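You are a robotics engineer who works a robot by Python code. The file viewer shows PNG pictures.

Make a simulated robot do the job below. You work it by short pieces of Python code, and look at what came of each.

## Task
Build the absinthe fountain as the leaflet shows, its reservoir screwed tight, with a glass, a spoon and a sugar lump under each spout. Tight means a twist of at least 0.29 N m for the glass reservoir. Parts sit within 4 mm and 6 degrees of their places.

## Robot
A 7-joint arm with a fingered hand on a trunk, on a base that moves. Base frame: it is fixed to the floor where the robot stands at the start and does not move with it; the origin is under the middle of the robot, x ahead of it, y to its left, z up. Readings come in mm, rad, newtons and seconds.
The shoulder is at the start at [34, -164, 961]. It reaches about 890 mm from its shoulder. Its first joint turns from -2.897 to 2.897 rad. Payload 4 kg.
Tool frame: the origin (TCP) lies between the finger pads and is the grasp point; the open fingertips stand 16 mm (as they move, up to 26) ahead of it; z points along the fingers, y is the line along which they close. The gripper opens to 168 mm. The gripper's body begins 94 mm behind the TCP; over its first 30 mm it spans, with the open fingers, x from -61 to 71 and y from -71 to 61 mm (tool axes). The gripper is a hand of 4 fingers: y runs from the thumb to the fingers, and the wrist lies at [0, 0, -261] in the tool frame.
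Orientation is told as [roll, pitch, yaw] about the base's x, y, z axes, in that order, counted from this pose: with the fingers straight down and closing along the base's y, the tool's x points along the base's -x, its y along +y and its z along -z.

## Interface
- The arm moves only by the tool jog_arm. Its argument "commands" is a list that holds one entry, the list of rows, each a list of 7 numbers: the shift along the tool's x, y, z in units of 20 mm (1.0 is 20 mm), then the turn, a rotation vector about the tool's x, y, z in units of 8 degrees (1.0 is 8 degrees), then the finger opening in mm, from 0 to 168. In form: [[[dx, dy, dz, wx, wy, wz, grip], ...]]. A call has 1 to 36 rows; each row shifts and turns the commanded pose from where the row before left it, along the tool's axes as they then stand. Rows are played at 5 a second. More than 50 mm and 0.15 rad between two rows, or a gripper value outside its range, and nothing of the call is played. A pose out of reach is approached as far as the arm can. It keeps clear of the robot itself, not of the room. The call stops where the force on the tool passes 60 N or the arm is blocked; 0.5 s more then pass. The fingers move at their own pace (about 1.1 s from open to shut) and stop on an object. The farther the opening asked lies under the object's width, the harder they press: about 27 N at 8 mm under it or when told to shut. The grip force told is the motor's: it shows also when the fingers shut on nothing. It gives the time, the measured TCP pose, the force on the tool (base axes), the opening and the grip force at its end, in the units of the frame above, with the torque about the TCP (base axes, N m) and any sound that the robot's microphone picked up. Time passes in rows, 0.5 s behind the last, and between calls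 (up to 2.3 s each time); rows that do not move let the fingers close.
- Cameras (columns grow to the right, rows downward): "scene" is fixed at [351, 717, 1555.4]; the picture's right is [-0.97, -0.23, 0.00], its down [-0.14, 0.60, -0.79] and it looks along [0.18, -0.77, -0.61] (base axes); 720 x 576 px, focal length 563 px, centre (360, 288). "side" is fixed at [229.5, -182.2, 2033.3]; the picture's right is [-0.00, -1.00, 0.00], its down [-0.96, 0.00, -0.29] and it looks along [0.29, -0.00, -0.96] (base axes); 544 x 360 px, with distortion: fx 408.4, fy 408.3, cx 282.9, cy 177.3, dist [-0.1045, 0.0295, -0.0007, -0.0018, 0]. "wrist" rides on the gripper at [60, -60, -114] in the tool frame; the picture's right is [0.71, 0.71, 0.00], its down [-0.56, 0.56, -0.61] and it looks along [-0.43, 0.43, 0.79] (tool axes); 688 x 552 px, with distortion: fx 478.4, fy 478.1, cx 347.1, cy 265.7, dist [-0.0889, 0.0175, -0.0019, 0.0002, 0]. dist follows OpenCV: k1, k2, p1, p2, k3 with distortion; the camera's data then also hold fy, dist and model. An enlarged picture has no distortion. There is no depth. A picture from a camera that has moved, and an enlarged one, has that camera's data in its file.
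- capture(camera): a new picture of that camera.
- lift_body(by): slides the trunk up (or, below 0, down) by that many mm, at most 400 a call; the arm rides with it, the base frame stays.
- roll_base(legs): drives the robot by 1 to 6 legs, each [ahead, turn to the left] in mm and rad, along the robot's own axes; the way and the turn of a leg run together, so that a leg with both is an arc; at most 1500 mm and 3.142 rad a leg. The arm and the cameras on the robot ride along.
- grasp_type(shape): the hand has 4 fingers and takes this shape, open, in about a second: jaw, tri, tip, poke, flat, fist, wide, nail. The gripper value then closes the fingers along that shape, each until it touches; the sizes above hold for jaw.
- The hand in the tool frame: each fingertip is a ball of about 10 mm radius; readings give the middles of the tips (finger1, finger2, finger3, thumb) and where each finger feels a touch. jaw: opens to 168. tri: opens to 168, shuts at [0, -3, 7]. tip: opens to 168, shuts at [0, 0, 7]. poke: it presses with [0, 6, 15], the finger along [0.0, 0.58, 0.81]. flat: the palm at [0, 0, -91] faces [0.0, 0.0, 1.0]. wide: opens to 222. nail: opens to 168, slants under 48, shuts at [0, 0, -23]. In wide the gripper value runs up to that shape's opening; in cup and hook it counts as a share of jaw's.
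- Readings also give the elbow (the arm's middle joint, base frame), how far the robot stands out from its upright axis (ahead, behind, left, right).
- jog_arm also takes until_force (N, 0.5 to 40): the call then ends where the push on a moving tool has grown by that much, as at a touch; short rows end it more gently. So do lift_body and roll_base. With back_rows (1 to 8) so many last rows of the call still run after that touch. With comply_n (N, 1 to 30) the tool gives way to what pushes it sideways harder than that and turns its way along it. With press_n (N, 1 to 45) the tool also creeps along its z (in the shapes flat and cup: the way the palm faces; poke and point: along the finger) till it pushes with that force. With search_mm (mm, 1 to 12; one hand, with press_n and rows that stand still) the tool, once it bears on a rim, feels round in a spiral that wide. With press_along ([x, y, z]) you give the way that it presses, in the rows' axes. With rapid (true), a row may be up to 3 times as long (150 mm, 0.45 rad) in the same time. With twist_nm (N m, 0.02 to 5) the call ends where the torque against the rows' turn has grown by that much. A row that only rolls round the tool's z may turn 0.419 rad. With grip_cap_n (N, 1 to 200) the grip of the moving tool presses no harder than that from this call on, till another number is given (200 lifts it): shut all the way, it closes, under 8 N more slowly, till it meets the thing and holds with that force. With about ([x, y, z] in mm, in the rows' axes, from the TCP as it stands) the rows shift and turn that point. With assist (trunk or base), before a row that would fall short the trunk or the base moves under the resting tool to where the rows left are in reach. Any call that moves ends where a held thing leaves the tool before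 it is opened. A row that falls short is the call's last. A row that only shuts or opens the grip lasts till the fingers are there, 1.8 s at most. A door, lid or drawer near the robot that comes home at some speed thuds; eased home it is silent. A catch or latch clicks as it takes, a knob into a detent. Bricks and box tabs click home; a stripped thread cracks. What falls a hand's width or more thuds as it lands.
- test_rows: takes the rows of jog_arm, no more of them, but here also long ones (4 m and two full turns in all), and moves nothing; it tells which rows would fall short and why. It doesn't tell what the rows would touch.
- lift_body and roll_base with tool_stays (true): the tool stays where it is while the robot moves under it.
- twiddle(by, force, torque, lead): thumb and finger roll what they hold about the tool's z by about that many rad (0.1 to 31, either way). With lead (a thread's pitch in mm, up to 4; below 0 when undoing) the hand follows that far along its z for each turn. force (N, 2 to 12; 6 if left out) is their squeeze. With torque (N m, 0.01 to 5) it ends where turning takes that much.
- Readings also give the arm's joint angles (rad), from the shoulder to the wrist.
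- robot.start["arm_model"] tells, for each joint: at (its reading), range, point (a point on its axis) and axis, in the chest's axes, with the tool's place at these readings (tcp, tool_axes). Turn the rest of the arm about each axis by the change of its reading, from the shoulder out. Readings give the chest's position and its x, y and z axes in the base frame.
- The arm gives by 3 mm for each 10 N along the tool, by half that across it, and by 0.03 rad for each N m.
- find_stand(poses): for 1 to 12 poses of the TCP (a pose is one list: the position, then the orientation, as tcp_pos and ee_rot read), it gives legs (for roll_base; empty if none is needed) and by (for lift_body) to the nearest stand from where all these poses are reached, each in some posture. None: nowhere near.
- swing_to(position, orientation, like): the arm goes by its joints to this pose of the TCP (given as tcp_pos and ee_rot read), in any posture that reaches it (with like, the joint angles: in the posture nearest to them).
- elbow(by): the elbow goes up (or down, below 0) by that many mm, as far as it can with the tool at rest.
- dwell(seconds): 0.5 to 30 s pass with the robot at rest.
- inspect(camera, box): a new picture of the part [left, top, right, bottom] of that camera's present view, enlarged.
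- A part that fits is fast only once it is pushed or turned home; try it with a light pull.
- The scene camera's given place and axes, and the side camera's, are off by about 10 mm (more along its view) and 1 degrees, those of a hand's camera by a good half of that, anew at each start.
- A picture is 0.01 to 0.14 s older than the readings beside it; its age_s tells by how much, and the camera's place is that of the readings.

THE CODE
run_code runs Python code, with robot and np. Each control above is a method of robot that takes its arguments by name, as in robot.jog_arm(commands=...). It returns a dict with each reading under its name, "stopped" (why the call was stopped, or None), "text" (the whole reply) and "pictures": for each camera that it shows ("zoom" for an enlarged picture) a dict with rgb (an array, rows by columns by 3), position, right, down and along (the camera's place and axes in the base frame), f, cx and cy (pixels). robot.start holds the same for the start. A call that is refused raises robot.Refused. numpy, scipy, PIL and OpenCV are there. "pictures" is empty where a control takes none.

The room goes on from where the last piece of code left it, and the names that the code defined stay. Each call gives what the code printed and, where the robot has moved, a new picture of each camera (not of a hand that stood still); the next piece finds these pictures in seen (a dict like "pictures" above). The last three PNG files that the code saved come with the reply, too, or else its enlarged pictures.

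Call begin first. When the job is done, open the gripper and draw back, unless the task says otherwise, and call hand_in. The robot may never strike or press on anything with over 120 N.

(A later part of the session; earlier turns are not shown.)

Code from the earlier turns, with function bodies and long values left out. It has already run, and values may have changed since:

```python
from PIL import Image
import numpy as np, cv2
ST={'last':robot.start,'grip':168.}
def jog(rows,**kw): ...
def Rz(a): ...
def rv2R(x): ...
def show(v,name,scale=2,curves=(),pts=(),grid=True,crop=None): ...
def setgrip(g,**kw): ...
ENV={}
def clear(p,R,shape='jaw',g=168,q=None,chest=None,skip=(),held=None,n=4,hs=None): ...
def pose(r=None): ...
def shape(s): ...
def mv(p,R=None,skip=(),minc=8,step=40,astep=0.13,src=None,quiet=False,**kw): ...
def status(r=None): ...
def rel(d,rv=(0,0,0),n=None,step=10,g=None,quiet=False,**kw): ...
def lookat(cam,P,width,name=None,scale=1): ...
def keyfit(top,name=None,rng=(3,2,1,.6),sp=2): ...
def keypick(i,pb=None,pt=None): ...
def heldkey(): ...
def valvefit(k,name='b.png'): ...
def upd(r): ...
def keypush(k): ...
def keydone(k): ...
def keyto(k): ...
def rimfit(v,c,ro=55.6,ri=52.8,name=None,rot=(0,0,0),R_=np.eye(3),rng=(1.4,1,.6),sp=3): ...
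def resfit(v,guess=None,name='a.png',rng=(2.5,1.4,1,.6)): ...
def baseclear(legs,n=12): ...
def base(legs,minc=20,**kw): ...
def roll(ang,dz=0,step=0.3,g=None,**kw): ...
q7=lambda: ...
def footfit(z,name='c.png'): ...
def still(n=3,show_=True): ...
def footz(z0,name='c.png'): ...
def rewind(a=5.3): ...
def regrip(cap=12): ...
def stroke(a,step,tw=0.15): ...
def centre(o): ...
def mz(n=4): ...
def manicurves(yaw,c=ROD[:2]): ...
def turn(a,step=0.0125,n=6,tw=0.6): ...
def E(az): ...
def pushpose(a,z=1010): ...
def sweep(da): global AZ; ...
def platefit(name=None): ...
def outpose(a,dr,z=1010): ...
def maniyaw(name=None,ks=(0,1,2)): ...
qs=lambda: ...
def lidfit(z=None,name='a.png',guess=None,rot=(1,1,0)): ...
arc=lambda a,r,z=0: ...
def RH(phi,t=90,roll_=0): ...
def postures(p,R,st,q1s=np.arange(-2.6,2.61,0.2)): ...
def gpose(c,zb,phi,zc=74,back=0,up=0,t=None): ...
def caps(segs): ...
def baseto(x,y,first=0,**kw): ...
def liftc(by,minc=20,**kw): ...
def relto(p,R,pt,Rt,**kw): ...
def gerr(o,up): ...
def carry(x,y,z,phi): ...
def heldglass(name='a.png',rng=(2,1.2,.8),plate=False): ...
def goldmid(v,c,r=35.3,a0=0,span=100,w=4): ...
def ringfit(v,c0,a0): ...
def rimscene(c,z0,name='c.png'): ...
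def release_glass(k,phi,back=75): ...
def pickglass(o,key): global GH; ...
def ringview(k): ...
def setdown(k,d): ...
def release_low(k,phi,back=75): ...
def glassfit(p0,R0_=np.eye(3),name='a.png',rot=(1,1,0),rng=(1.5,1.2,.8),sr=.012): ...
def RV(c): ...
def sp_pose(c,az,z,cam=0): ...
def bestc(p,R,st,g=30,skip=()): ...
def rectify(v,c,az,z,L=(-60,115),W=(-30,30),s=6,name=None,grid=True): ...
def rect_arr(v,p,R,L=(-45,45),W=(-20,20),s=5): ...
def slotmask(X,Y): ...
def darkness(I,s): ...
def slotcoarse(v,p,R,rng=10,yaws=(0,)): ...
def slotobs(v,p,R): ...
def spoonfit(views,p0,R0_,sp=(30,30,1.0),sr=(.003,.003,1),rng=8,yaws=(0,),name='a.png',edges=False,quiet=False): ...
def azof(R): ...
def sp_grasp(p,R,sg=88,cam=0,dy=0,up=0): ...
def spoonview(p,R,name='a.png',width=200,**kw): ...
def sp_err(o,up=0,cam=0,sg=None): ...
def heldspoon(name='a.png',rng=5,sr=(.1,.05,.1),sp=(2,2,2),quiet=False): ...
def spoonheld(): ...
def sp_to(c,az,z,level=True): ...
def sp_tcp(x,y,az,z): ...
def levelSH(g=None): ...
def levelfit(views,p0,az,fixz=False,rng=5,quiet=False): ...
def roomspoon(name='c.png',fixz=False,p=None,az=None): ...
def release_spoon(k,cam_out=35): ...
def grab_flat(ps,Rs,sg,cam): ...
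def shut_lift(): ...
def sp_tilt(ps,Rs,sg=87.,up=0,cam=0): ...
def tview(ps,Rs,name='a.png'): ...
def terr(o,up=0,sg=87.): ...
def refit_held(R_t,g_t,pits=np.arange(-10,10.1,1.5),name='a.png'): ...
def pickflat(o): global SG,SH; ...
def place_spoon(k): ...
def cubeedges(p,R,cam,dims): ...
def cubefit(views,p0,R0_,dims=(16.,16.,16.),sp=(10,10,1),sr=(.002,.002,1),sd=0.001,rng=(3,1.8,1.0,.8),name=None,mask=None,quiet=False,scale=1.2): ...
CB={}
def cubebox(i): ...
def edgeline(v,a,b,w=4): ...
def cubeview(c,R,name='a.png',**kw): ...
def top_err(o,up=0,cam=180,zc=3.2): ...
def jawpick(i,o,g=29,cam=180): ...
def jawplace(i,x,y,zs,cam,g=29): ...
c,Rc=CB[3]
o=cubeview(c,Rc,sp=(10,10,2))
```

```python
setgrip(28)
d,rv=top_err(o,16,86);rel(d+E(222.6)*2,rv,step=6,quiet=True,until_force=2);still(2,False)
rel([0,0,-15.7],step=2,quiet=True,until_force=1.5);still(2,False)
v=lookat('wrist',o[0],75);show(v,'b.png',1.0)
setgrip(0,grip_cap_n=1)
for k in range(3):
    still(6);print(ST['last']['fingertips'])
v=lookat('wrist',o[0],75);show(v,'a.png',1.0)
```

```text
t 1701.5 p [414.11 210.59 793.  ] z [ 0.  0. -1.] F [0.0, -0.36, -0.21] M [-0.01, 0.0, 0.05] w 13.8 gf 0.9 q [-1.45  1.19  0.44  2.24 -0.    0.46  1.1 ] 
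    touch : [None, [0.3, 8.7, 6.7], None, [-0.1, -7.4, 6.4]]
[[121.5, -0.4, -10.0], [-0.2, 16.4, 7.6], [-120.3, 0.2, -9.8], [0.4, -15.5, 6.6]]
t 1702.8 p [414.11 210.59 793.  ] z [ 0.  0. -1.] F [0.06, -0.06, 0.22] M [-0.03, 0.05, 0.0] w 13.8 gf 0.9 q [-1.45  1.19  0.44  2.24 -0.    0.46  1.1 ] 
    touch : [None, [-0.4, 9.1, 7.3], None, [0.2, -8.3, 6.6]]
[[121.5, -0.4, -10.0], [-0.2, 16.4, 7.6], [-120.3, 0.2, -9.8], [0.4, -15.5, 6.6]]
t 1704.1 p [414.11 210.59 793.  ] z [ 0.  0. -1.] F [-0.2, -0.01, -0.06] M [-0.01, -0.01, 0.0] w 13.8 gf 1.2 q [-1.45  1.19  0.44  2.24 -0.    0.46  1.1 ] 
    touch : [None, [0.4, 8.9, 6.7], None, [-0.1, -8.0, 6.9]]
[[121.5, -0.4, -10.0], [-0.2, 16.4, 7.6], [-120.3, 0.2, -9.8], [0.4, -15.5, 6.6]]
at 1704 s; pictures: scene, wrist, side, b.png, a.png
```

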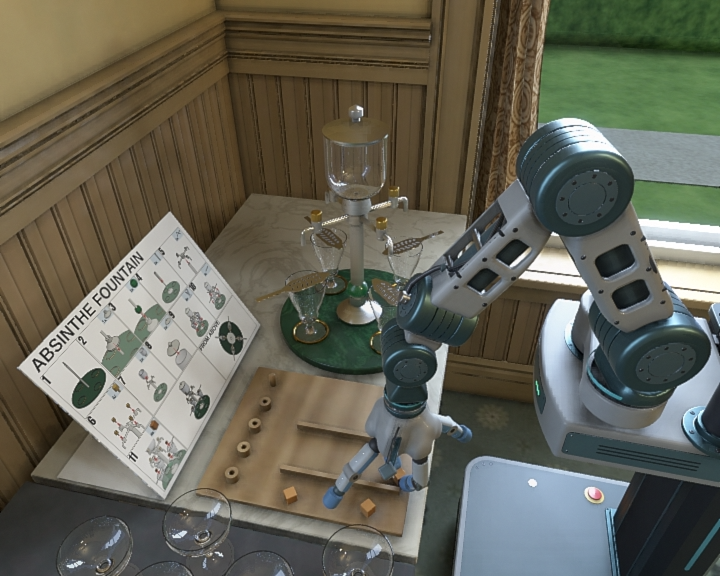

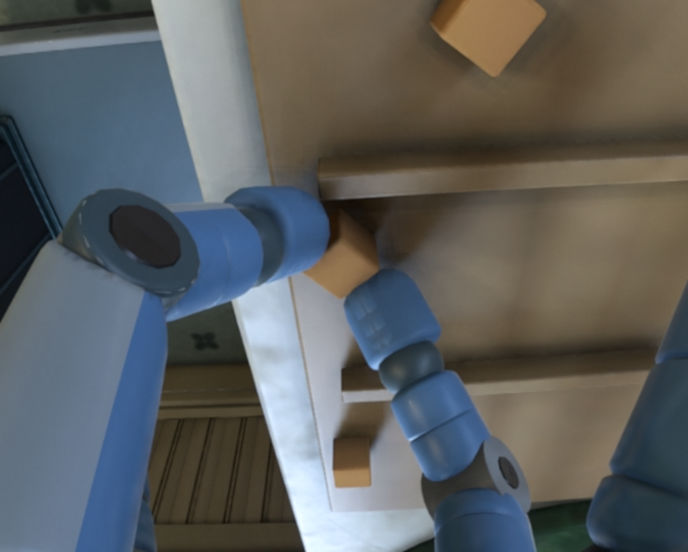

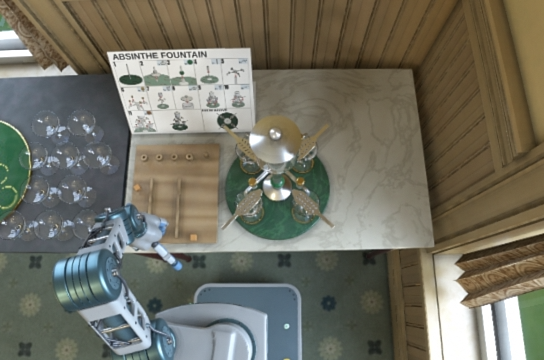

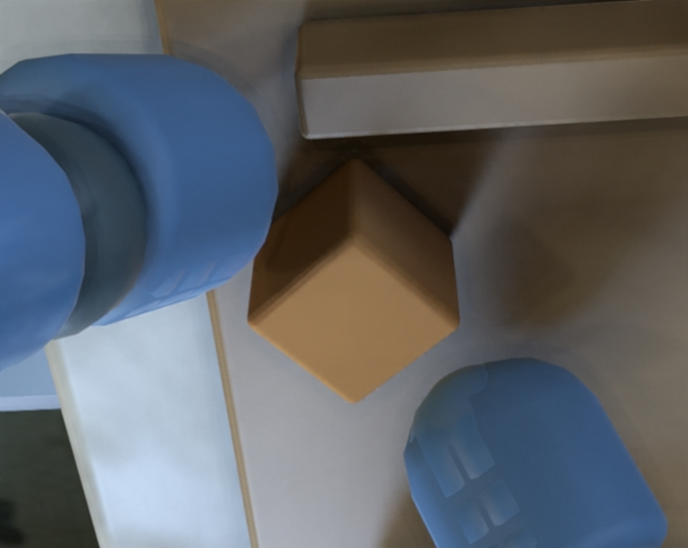

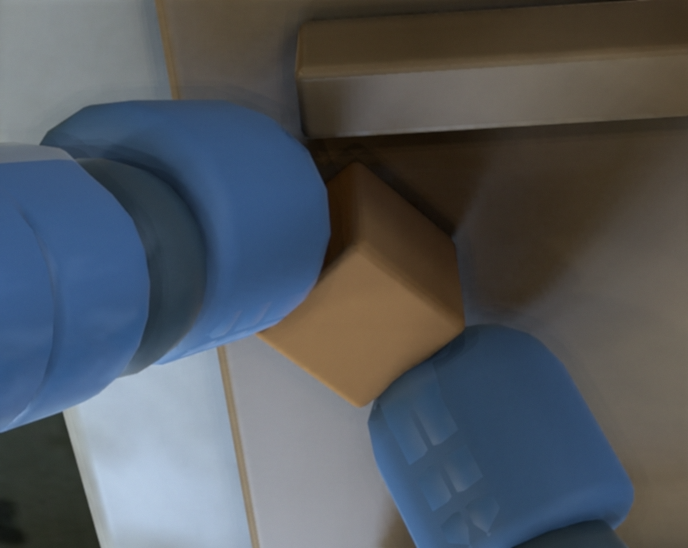

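```python
v0=lookat('wrist',o[0],75);box0=None
def heldpic(name=None):
    pt,Rt=pose();v=lookat('wrist',pt+Rt[:,2]*9,60)
    if name: show(v,name,1.0)
    return v
va=heldpic()
rel([0,0,8],step=4,quiet=True);rel([25,-18,0],step=10,quiet=True);still(2)
vb=heldpic()
upd(robot.dwell(seconds=12));status()
rel([20,0,0],step=20,quiet=True);rel([-20,0,0],step=20,quiet=True);still(2)
vc=heldpic()
for cap in (1.5,2):
    setgrip(0,grip_cap_n=cap);still(5,False);print(cap,ST['last']['grip_force'],ST['last']['fingertips'])
vd=heldpic()
im=Image.new('RGB',(1376,1096))
for k,v in enumerate((va,vb,vc,vd)): im.paste(show(v,None,1.0),(688*(k%2),548*(k//2)))
im.resize((1032,822)).save('a.png')
```

```text
t 1706.6 p [439.23 193.12 801.1 ] z [ 0.  0. -1.] F [0.18, -0.01, -0.35] M [0.02, 0.0, 0.01] w 13.8 gf 1.6 q [-1.44  1.24  0.46  2.16 -0.    0.52  1.03] 
    touch : [None, [0.1, 8.6, 6.9], None, [0.4, -8.5, 6.7]]
t 1718.6 p [439.22 193.22 801.1 ] z [ 0.  0. -1.] F [-0.01, -0.14, 0.01] M [0.0, 0.01, 0.01] w 13.8 gf 0.6 q [-1.44  1.24  0.46  2.16 -0.    0.52  1.03] 
    touch : [None, [0.2, 9.3, 6.7], None, [-0.2, -8.3, 7.1]]
t 1720.5 p [440.22 193.72 800.5 ] z [ 0.  0. -1.] F [0.15, -0.13, 0.47] M [-0.01, 0.02, 0.0] w 13.8 gf 0.8 q [-1.43  1.23  0.46  2.17 -0.    0.51  1.03] 
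    touch : [None, [0.2, 9.1, 7.3], None, [0.1, -7.2, 7.2]]
1.5 1.6 [[120.5, -0.4, -9.1], [0.4, 17.2, 6.2], [-119.1, 0.5, -9.1], [0.0, -16.6, 7.4]]
2 1.9 [[120.5, -0.4, -9.1], [0.4, 17.2, 6.2], [-119.1, 0.5, -9.1], [0.2, -15.8, 6.7]]
at 1724 s; pictures: scene, wrist, side, a.png
```

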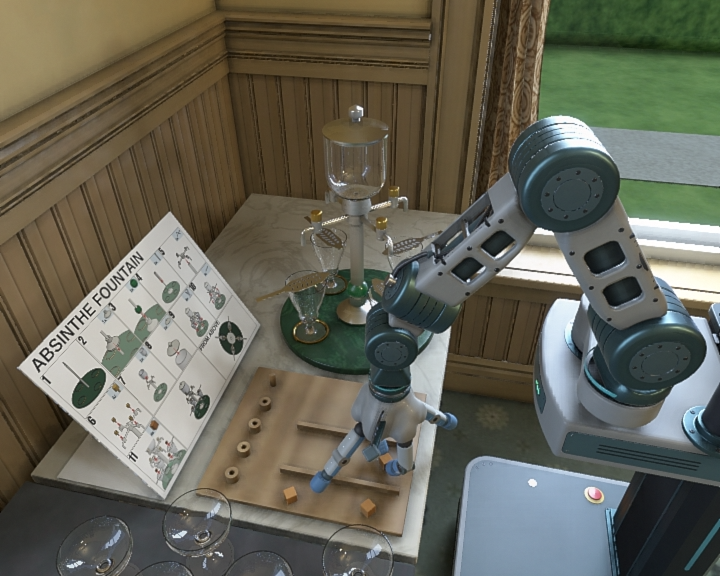

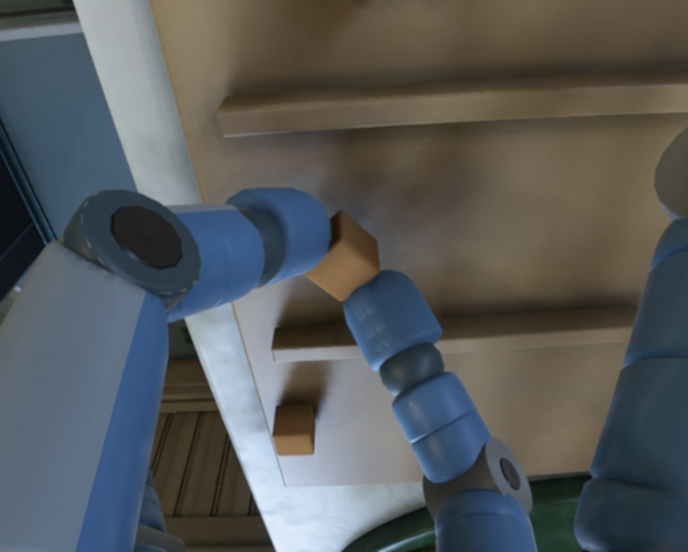

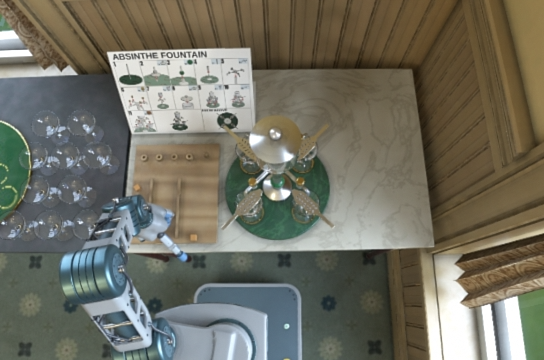

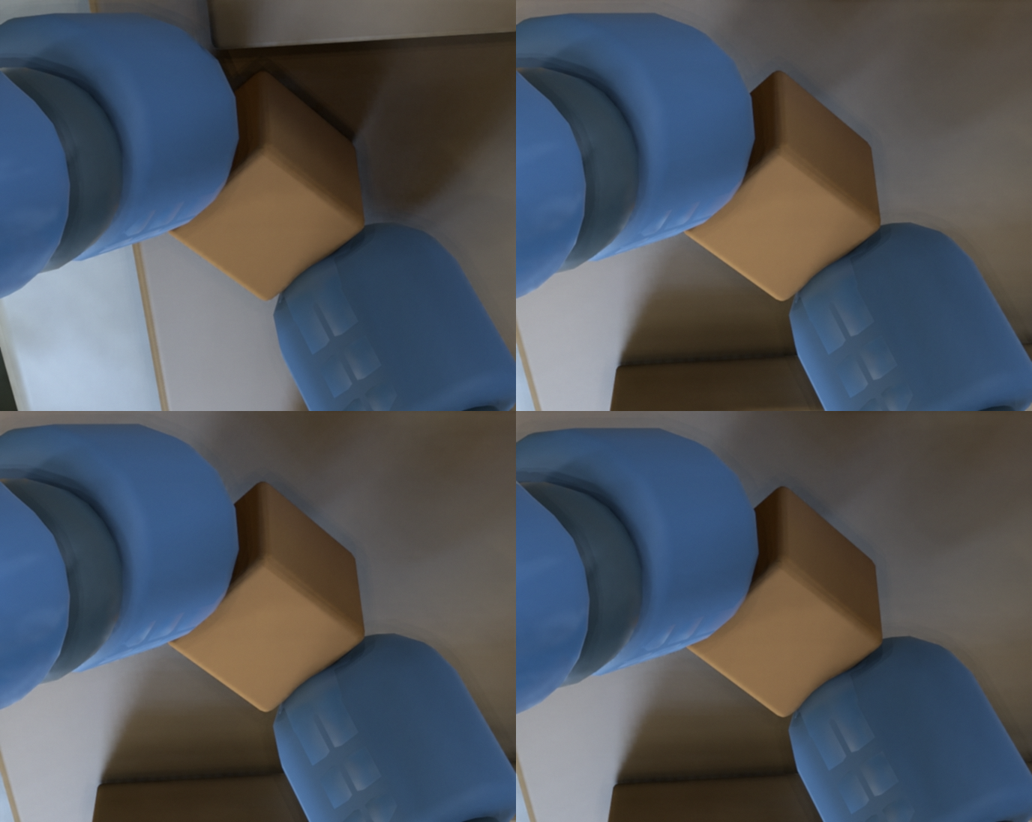

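```python
ENV.pop('cube3',None);ST['held']=np.array([[2,0,11.3,10.]])
rel([0,0,22],step=10,quiet=True)
pt,Rt=pose();R=Rz(1.2-42.6)@Rt
mv([410,191,823],R,step=15,quiet=True)
mv([410,191,799],step=8,quiet=True,minc=2)
rel([0,0,-12],step=0.8,until_force=1.3,quiet=True);still(2)
jog([[0,0,0,0,0,0,g_] for g_ in (14,18,22,26,29)]);ST['held']=None
rel([0,0,25],step=6,quiet=True);still(1,False);assert not ST['last'].get('touch')
setgrip(60);rel([0,0,8],quiet=True);still(2,False)
o=cubeview(np.array([410.5,191,780.8]),Rz(1.2),sp=(10,10,1.5));CB[3]=o[:2];cubebox(3)
```

```text
t 1730.1 p [410.53 190.79 791.7 ] z [ 0.    0.01 -1.  ] F [-0.1, -0.3, 0.8] M [0.03, -0.01, 0.02] w 15.5 gf 1.8 q [-1.48  1.28  0.44  2.26 -0.    0.43  1.75] STOP: stopped in row 12: the force on the tool changed by as much as was asked; the commanded pose now lies on the row's line, as far along as the tool got
    touch : [None, [0.5, 8.9, 7.1], None, [0.2, -7.9, 6.6]]
    stopped in row 12 : the force on the tool changed by as much as was asked; the commanded pose now lies on the row's line, as far along as the tool got
t 1730.5 p [410.43 190.79 791.7 ] z [ 0.    0.01 -1.  ] F [0.25, 0.1, 0.98] M [0.02, -0.03, 0.03] w 15.5 gf 2.4 q [-1.48  1.28  0.44  2.26 -0.    0.43  1.75] 
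    touch : [None, [-0.6, 9.0, 5.9], None, [-0.2, -8.2, 5.1]]
cube [409.42 190.55 780.82] yaw 1.9 tilt [-0.    0.02] dims [16.6 16.6 16.6] e 0.05 n 79
at 1736 s; pictures: scene, wrist, side, a.png
```

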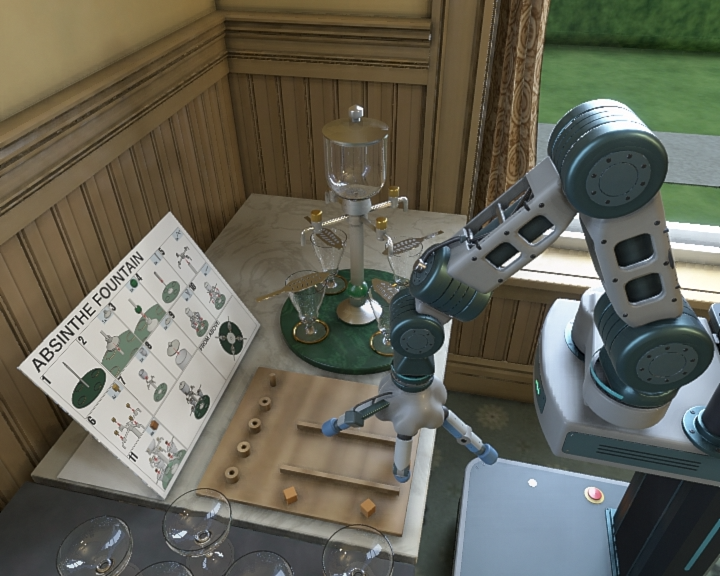

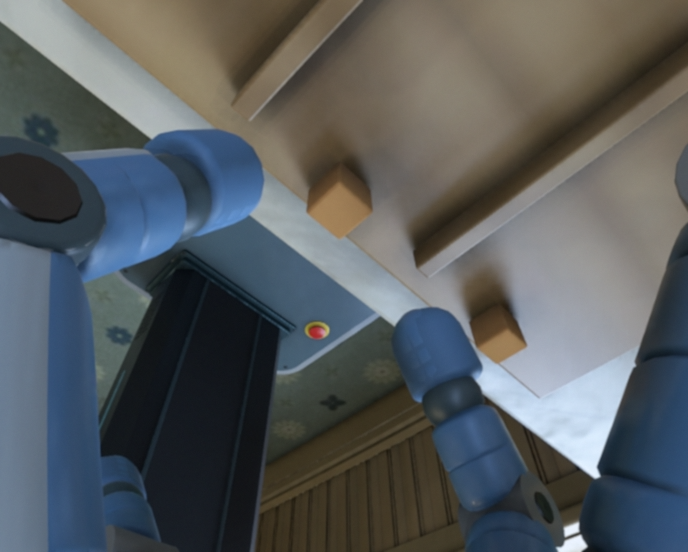

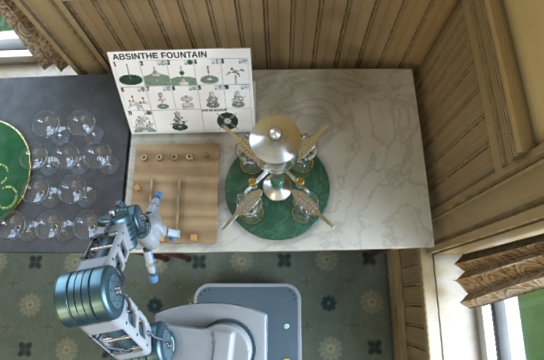

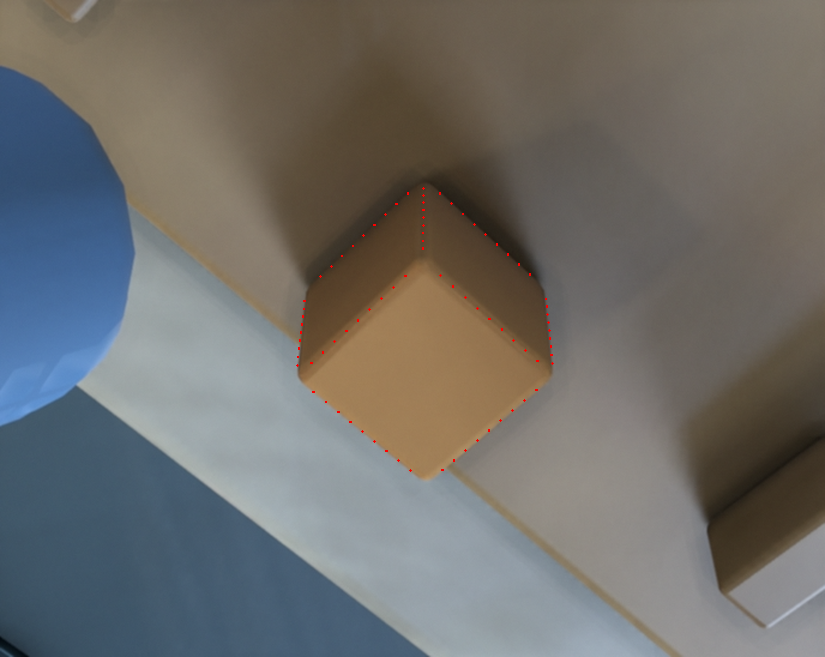

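```python
mv([450,190,910],RV(90),quiet=True)
print(clear(*pose(),shape='jaw',g=168))
shape('jaw');setgrip(60)
base([[-100,0]])
c,Rc=CB[1]
mv(c+[0,-20,110],RV(189),quiet=True)
mv(c+[0,0,45],RV(189.2),step=20);still(2,False)
o=cubeview(c,Rc,None,sp=(10,10,2),rng=(4,3,1.8,1,.8));print(top_err(o,35))
jawpick(1,o)
```

```text
[(93.3, 'coupe1', 'tht'), (107.7, 'cube2', 'f3t'), (109.7, 'rail2', 'f2t'), (110.0, 'rail1', 'f1t')]
baseclear ([(104.7, 'cube3', 'f3t'), (108.9, 'rail2', 'f2t'), (109.3, 'rail1', 'f1t')], array([ -56.84,  -37.65, 1075.1 ]), np.float64(0.3262462136741224))
base [-57.4, -35.9, 0.011] None [475.0, 258.0, 342.0, 267.0]
t 1746.5 p [452.04 274.23 824.1 ] z [-0. -0. -1.] F [0.3, -0.7, -0.2] M [-0.02, -0.03, -0.01] w 60.8 gf 0.1 q [-1.09  0.68  0.62  1.76  0.    0.77 -0.53] 
   clr [(23.9, 'coupe1', 'f2p', 1.0), (25.8, 'rail1', 'tht', 1.0)]
cube [449.75 275.95 781.12] yaw 54.5 tilt [-0.03 -0.01] dims [16.6 16.6 16.6] e 0.05 n 81
(array([-0.35,  1.65,  2.81]), array([ 0., -0., -0.]))
cube [450.36 274.33 781.63] yaw 54.4 tilt [-0.01 -0.02] dims [16.6 16.6 16.6] e 0.06 n 80
err [  0.14  -0.29 -18.82] [ 1.9  -1.43  1.09]
t 1757.6 p [451.94 275.83 792.3 ] z [ 0. -0. -1.] F [-0.03, 0.05, -0.18] M [-0.01, -0.04, 0.05] w 11.7 gf 3.5 q [-1.08  0.67  0.7   1.75  0.    0.69 -0.53] 
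    touch : [[9.3, -0.1, 6.4], [-0.8, 8.9, 6.9], [-9.2, 0.6, 6.8], [-0.3, -7.9, 7.4]]
[[17.1, 0.0, 6.0], [0.1, 16.8, 7.2], [-15.8, 0.2, 6.2], [0.4, -15.6, 7.0]]
t 1759.4 p [450.84 275.23 822.  ] z [ 0. -0. -1.] F [0.14, 0.13, -0.27] M [-0.04, 0.0, -0.01] w 11.5 gf 4.3 q [-1.08  0.66  0.62  1.76  0.    0.76 -0.53] 
    touch : [[8.6, -0.1, 7.2], [0.4, 9.1, 6.8], [-8.2, 0.0, 7.0], [0.6, -7.5, 6.8]]
at 1759 s; pictures: scene, wrist, side, b.png, a.png
```

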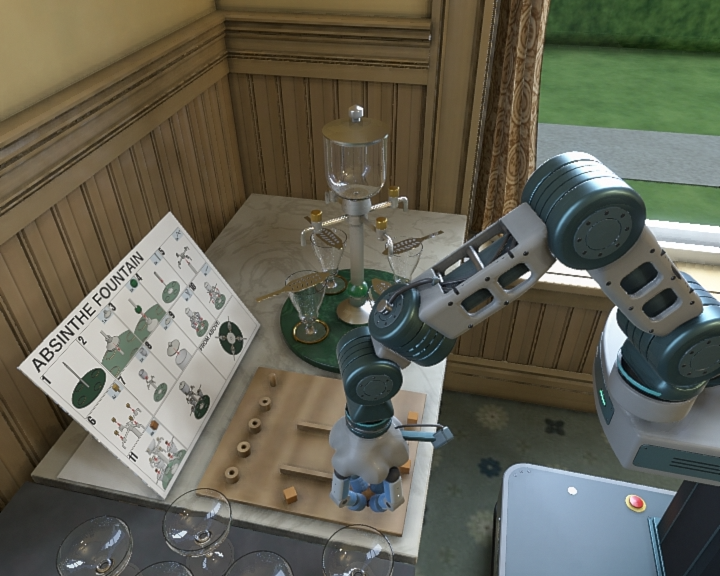

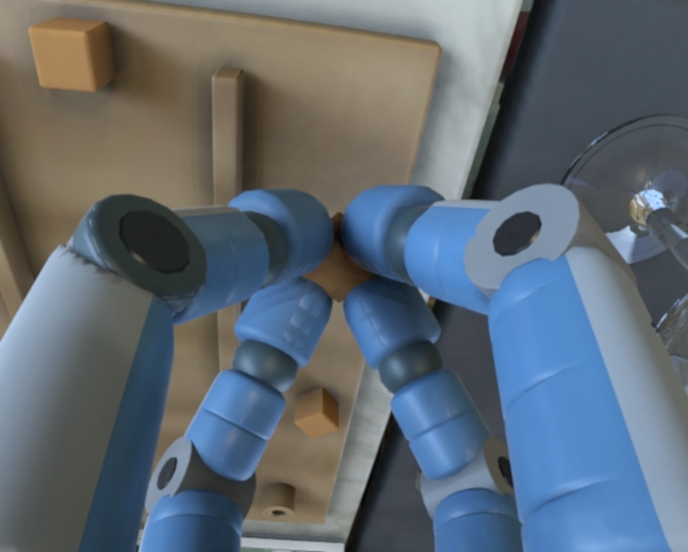

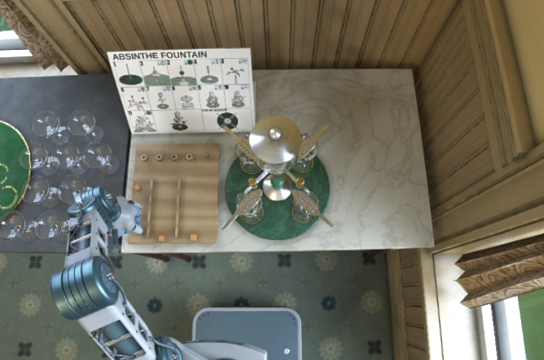

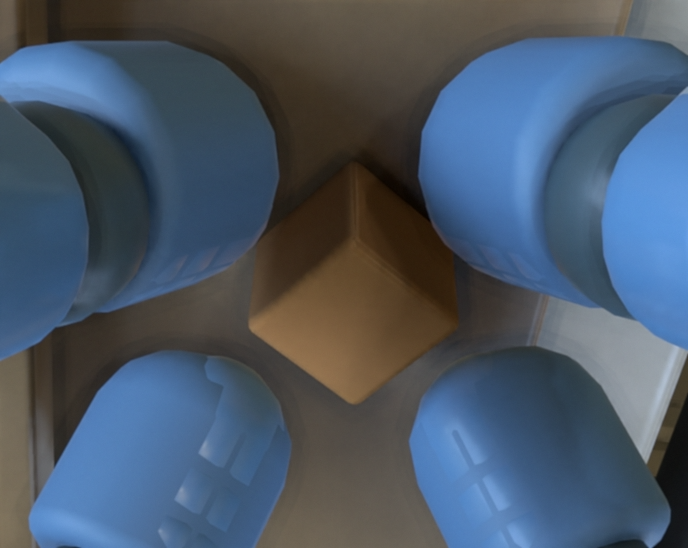

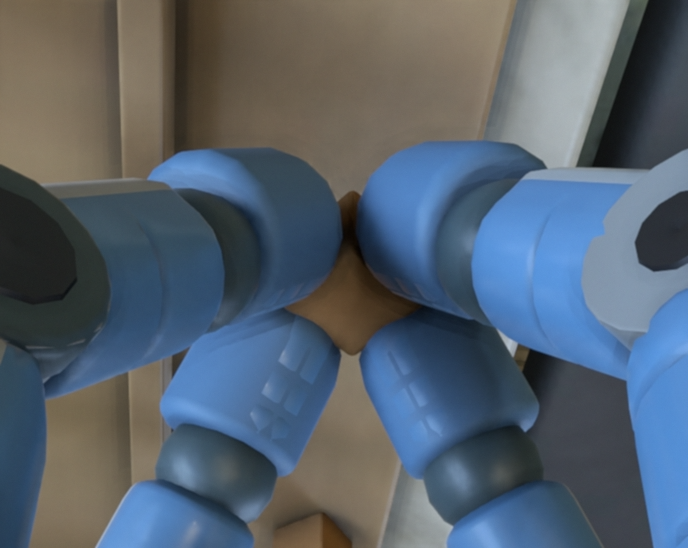

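```python
def to_right():
    mv([430,170,940],RV(170),quiet=True)
    mv([385,40,990],RV(160),quiet=True)
    mv([365,-150,990],RV(150),quiet=True)
    mv([385,-380,990],RV(140),quiet=True)
    mv([412,-470,940],RV(136.2))
to_right()
o=jawplace(1,412,-495,762,136.2)
```

```text
t 1766.4 p [ 413.38 -469.51  940.2 ] z [ 0. -0. -1.] F [0.8, -0.1, 0.0] M [-0.03, -0.02, 0.01] w 12.1 gf 3.8 q [ 0.13  0.91  0.68  1.19  0.    1.26 -1.05] 
    touch : [[8.7, 0.0, 5.6], [0.1, 9.8, 7.2], [-7.7, -0.4, 7.1], [0.1, -7.0, 7.7]]
   clr [(80.2, 'spNR', 'f1t', 0.11), (125.7, 'manifold', 'f1p', 0.11)]
t 1771.4 p [ 412.71 -495.21  781.7 ] z [ 0.  0. -1.] F [0.0, 1.0, 1.1] M [0.04, 0.03, 0.01] w 12.1 gf 4.0 q [ 0.15  0.91  1.03  1.16  0.    0.95 -1.07] STOP: stopped in row 8: the force on the tool changed by as much as was asked; the commanded pose now lies on the row's line, as far along as the tool got
    touch : [[8.5, -0.2, 5.7], [0.1, 9.7, 6.9], [-8.2, -0.3, 6.0], [0.2, -6.9, 7.6]]
    stopped in row 8 : the force on the tool changed by as much as was asked; the commanded pose now lies on the row's line, as far along as the tool got
t 1772.3 p [ 412.71 -495.21  781.8 ] z [ 0.  0. -1.] F [0.08, 0.29, 0.76] M [0.01, 0.01, 0.02] w 11.5 gf 4.1 q [ 0.15  0.91  1.03  1.16  0.    0.95 -1.07] 
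    touch : [[9.1, -0.3, 5.8], [0.5, 9.5, 7.0], [-8.1, 0.5, 6.9], [0.1, -7.8, 7.0]]
cube [ 412.48 -495.16  770.85] yaw 1.5 tilt [-0.02 -0.06] dims [16.6 16.6 16.6] e 0.11 n 81
at 1778 s; pictures: scene, wrist, side, a.png
```

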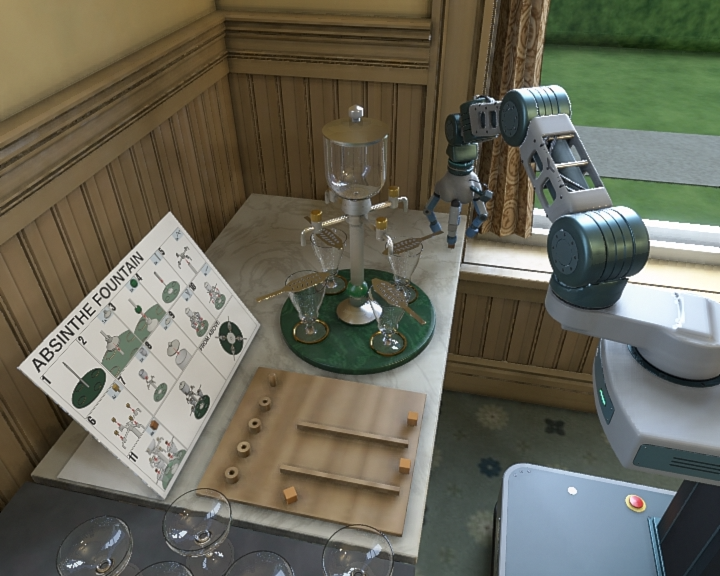

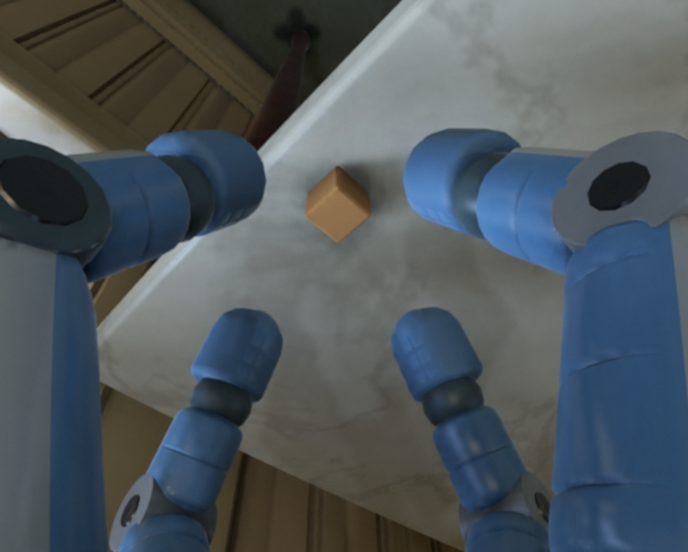

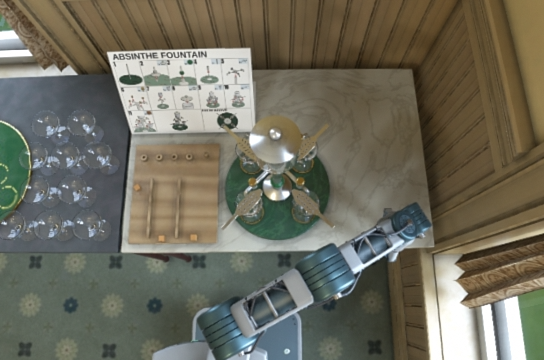

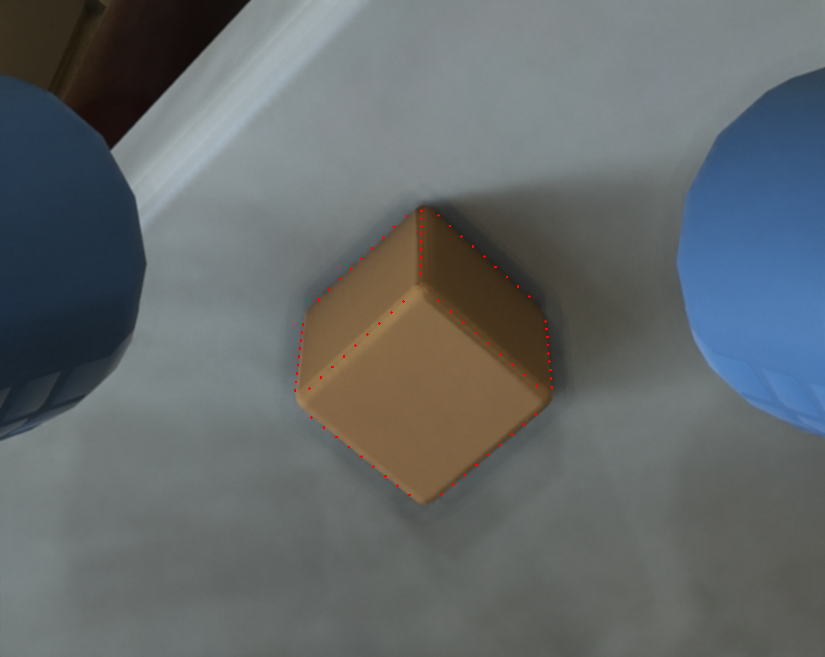

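```python
mv([412,-480,940],quiet=True)
mv([385,-380,990],RV(140),quiet=True)
mv([365,-150,990],RV(150),quiet=True)
mv([385,40,990],RV(160),quiet=True)
mv([480,200,930],RV(170),quiet=True)
c,Rc=CB[0]
mv(c+[0,-10,100],RV(170),quiet=True)
mv(c+[0,0,45],RV(170),step=20);still(2,False)
o=cubeview(c,Rz(35),'c.png',sp=(10,10,2),rng=(4,3,1.8,1,.8));print(top_err(o,35))
```

```text
t 1788.7 p [572.24 281.95 825.7 ] z [ 0.01  0.   -1.  ] F [-0.1, 0.1, -1.1] M [0.02, -0.03, 0.01] w 58.6 gf 0.0 q [-0.87  0.48  0.94  1.16 -0.    1.04 -0.21] 
   clr [(14.7, 'coupe0', 'f2p', 1.0), (25.4, 'rail1', 'f3t', 1.0)]
cube [571.58 282.88 781.01] yaw 38.3 tilt [-0.02  0.02] dims [16.6 16.6 16.6] e 0.05 n 81
(array([0.05, 1.19, 2.04]), array([-0.  ,  0.  ,  0.06]))
at 1789 s; pictures: scene, wrist, side, c.png
```

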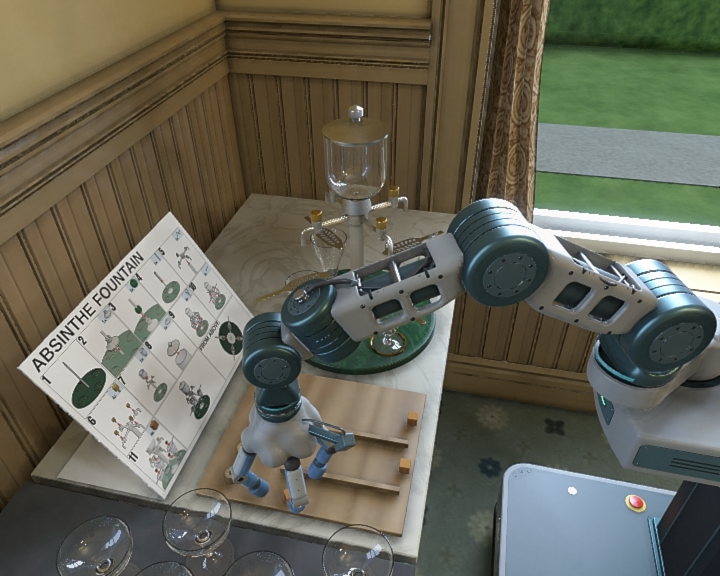

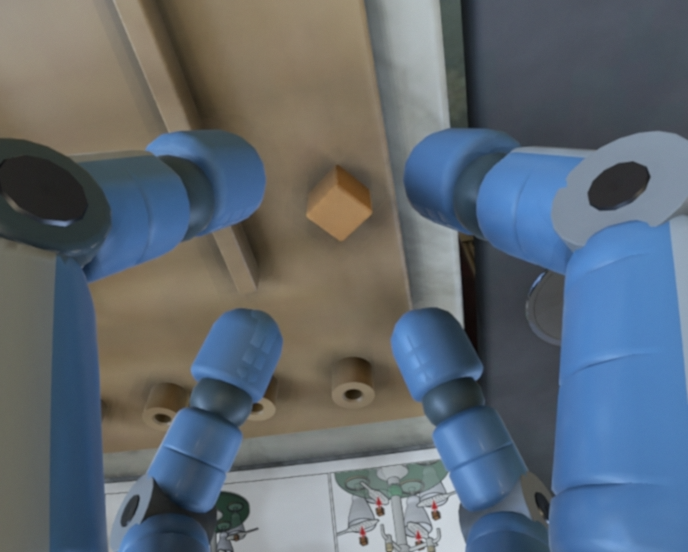

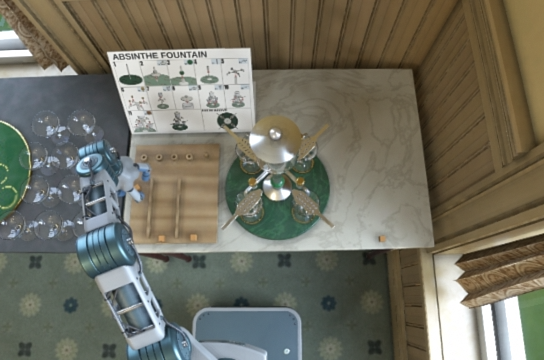

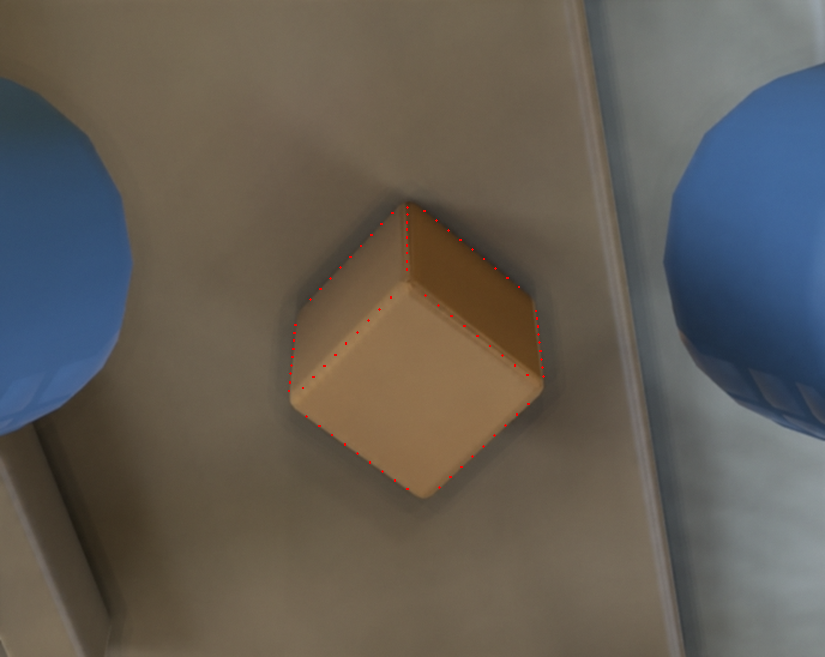

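```python
import inspect as _ins
print(status() if callable(status) else status)
print(o)
print(CB)
```

```text
t 1789.2 p [572.34 281.85 825.8 ] z [ 0.01  0.   -1.  ] F [-0.2, -0.13, -0.1] M [0.0, 0.01, 0.03] w 58.6 gf 0.1 q [-0.87  0.48  0.94  1.16 -0.    1.03 -0.21] 
None
(array([571.58, 282.88, 781.01]), array([[ 0.78, -0.62, -0.  ],
       [ 0.62,  0.78,  0.  ],
       [ 0.  , -0.  ,  1.  ]]), array([571.53, 281.69, 825.27]), array([[-0.57,  0.82,  0.01],
       [ 0.82,  0.57,  0.  ],
       [ 0.  ,  0.01, -1.  ]]))
{3: (array([409.42, 190.55, 780.82]), array([[ 1.  , -0.03, -0.  ],
       [ 0.03,  1.  ,  0.  ],
       [-0.  , -0.  ,  1.  ]])), 2: (array([412.95,  92.11, 781.46]), array([[ 1.  , -0.04, -0.  ],
       [ 0.04,  1.  , -0.  ],
       [ 0.  ,  0.  ,  1.  ]])), 1: (array([ 412.48, -495.16,  770.85]), array([[ 1.  , -0.03, -0.  ],
       [ 0.03,  1.  , -0.  ],
       [ 0.  ,  0.  ,  1.  ]])), 0: (array([571.1 , 282.55, 781.  ]), array([[ 0.77, -0.64,  0.  ],
       [ 0.64,  0.77,  0.  ],
       [ 0.  ,  0.  ,  1.  ]]))}
at 1789 s; pictures: none, as the robot has not moved
```

```python
p,R=pose()
print(top_err(o,0,180))
d,rv=top_err(o,0,180)
R1=rv2R(rv)@R
for g in (37,29):
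    print(g,clear(p+d,R1,'jaw',g,skip=('cube0',),n=6))
    print(g,clear(p+d+[0,0,18],R1,'jaw',g,skip=('cube0',),n=6))
```

```text
(array([  0.05,   1.19, -32.96]), array([-0.  ,  0.  ,  0.06]))
37 [(3.3, 'board', 'tht'), (6.8, 'rail1', 'f3t'), (13.8, 'table', 'tht'), (18.9, 'coupe0', 'f2p'), (22.6, 'table2', 'f1t'), (56.3, 'coupe1', 'f1p')]
37 [(17.2, 'coupe0', 'f2p'), (17.3, 'rail1', 'f3t'), (21.3, 'board', 'tht'), (31.8, 'table', 'tht'), (37.4, 'table2', 'f1t'), (54.7, 'coupe1', 'f1p')]
29 [(3.3, 'board', 'tht'), (9.5, 'rail1', 'f3t'), (13.8, 'table', 'tht'), (21.5, 'coupe0', 'f2p'), (24.8, 'table2', 'f1t'), (56.4, 'coupe1', 'cam')]
29 [(19.7, 'rail1', 'f3t'), (19.8, 'coupe0', 'f2p'), (21.3, 'board', 'tht'), (31.8, 'table', 'tht'), (38.9, 'table2', 'f1t'), (57.4, 'coupe1', 'f1p')]
at 1789 s; pictures: none, as the robot has not moved
```

```python
jawpick(0,o)
```

```text
cube [570.74 281.9  780.97] yaw 38.2 tilt [-0.05  0.02] dims [16.6 16.6 16.6] e 0.05 n 80
err [  0.22   0.36 -18.43] [-1.5  -3.27 -0.95]
t 1799.6 p [572.34 283.35 793.6 ] z [-0.  0. -1.] F [0.03, -0.14, 0.31] M [0.03, 0.03, 0.0] w 11.6 gf 3.3 q [-0.85  0.45  1.02  1.14 -0.01  0.99 -0.26] 
    touch : [[8.4, -0.1, 6.0], [-0.3, 9.0, 6.8], [-8.7, -0.5, 6.2], [-0.9, -8.0, 6.9]]
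[[16.0, 0.5, 5.3], [-0.9, 16.8, 7.4], [-17.0, 0.3, 7.1], [0.8, -14.8, 7.3]]
t 1801.5 p [572.33 283.85 822.5 ] z [-0.  0. -1.] F [0.15, -0.28, -0.01] M [0.02, -0.02, -0.01] w 11.6 gf 3.0 q [-0.85  0.45  0.95  1.15 -0.01  1.04 -0.26] 
    touch : [[7.8, -0.3, 6.1], [0.2, 8.3, 6.6], [-8.9, -0.1, 6.9], [0.0, -8.0, 7.2]]
at 1802 s; pictures: scene, wrist, side, b.png, a.png
```

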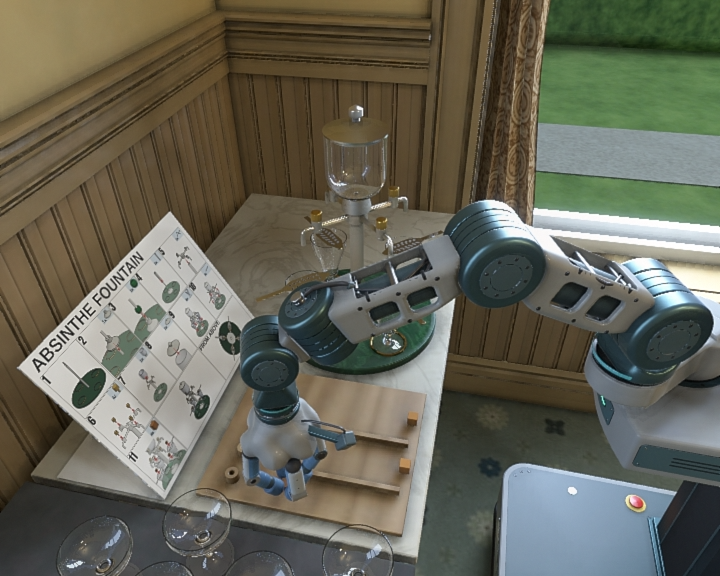

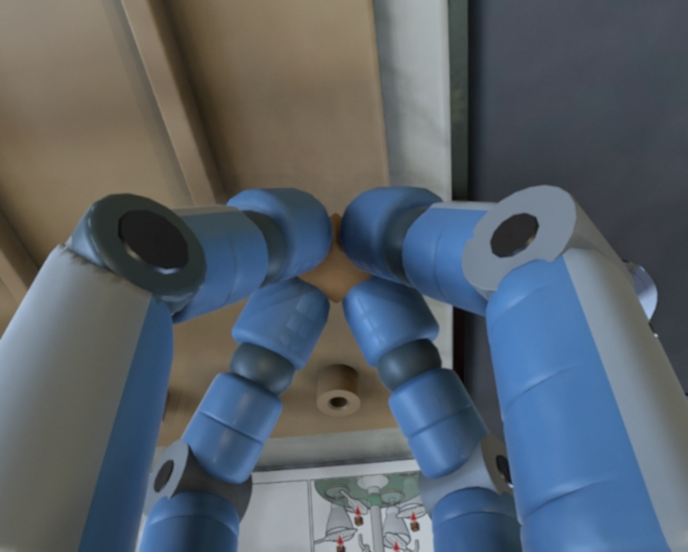

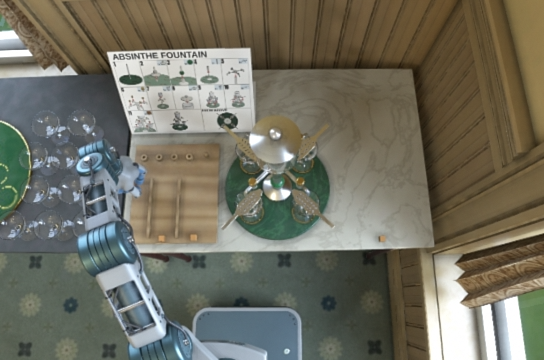

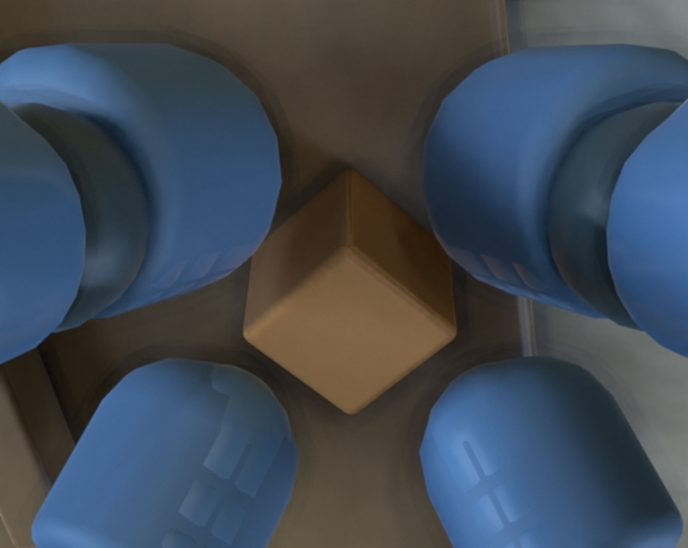

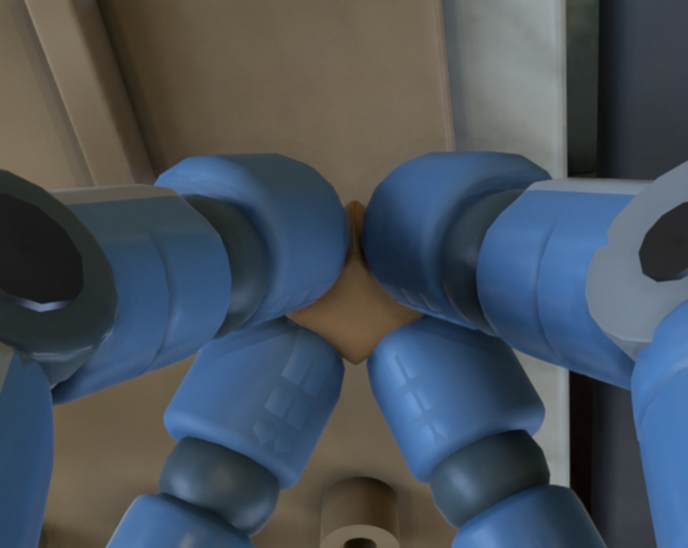

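```python
mv([545,235,880],quiet=True)
to_right()
print(ST['last'].get('touch'))
for x,y in ((410.5,-435),(410.5,-440)):
    for g in (29,60):
        print(x,y,g,clear(np.array([x,y,762+18.5]),RV(136.2),'jaw',g,n=4),clear(np.array([x,y,762+50.]),RV(136.2),'jaw',g,n=4))
```

```text
t 1809.7 p [ 411.69 -471.31  940.2 ] z [ 0. -0. -1.] F [-0.5, 0.0, -1.0] M [0.01, -0.04, 0.0] w 11.8 gf 3.8 q [ 0.14  0.9   0.69  1.19 -0.    1.26 -1.05] 
    touch : [[7.6, -0.1, 6.4], [0.0, 9.5, 7.4], [-8.9, 0.3, 5.4], [-0.3, -7.9, 5.8]]
   clr [(81.2, 'spNR', 'f1t', 0.2), (124.2, 'manifold', 'f1p', 0.1)]
[[7.6, -0.1, 6.4], [0.0, 9.5, 7.4], [-8.9, 0.3, 5.4], [-0.3, -7.9, 5.8]]
410.5 -435 29 [(1.5, 'table', 'f1t'), (9.3, 'cube1', 'f3t'), (51.7, 'spNR', 'palm'), (98.9, 'plate', 'f1p')] [(28.0, 'cube1', 'f3t'), (33.0, 'table', 'f1t'), (49.3, 'spNR', 'f1p'), (108.4, 'gNR', 'palm')]
410.5 -435 60 [(-2.3, 'cube1', 'f3t'), (1.5, 'table', 'f1t'), (51.7, 'spNR', 'palm'), (93.7, 'plate', 'f1p')] [(18.7, 'cube1', 'f3t'), (33.0, 'table', 'f1t'), (45.3, 'spNR', 'f1p'), (102.2, 'gNR', 'f1p')]
410.5 -440 29 [(1.5, 'table', 'f1t'), (4.9, 'cube1', 'f3t'), (56.5, 'spNR', 'palm'), (102.5, 'plate', 'f1p')] [(24.5, 'cube1', 'f3t'), (33.0, 'table', 'f1t'), (53.9, 'spNR', 'f1p'), (112.9, 'gNR', 'palm')]
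410.5 -440 60 [(-7.1, 'cube1', 'f3t'), (1.5, 'table', 'f1t'), (56.5, 'spNR', 'palm'), (97.1, 'plate', 'f1p')] [(16.9, 'cube1', 'f3t'), (33.0, 'table', 'f1t'), (49.5, 'spNR', 'f1p'), (106.1, 'gNR', 'f1p')]
at 1810 s; pictures: scene, wrist, side
```

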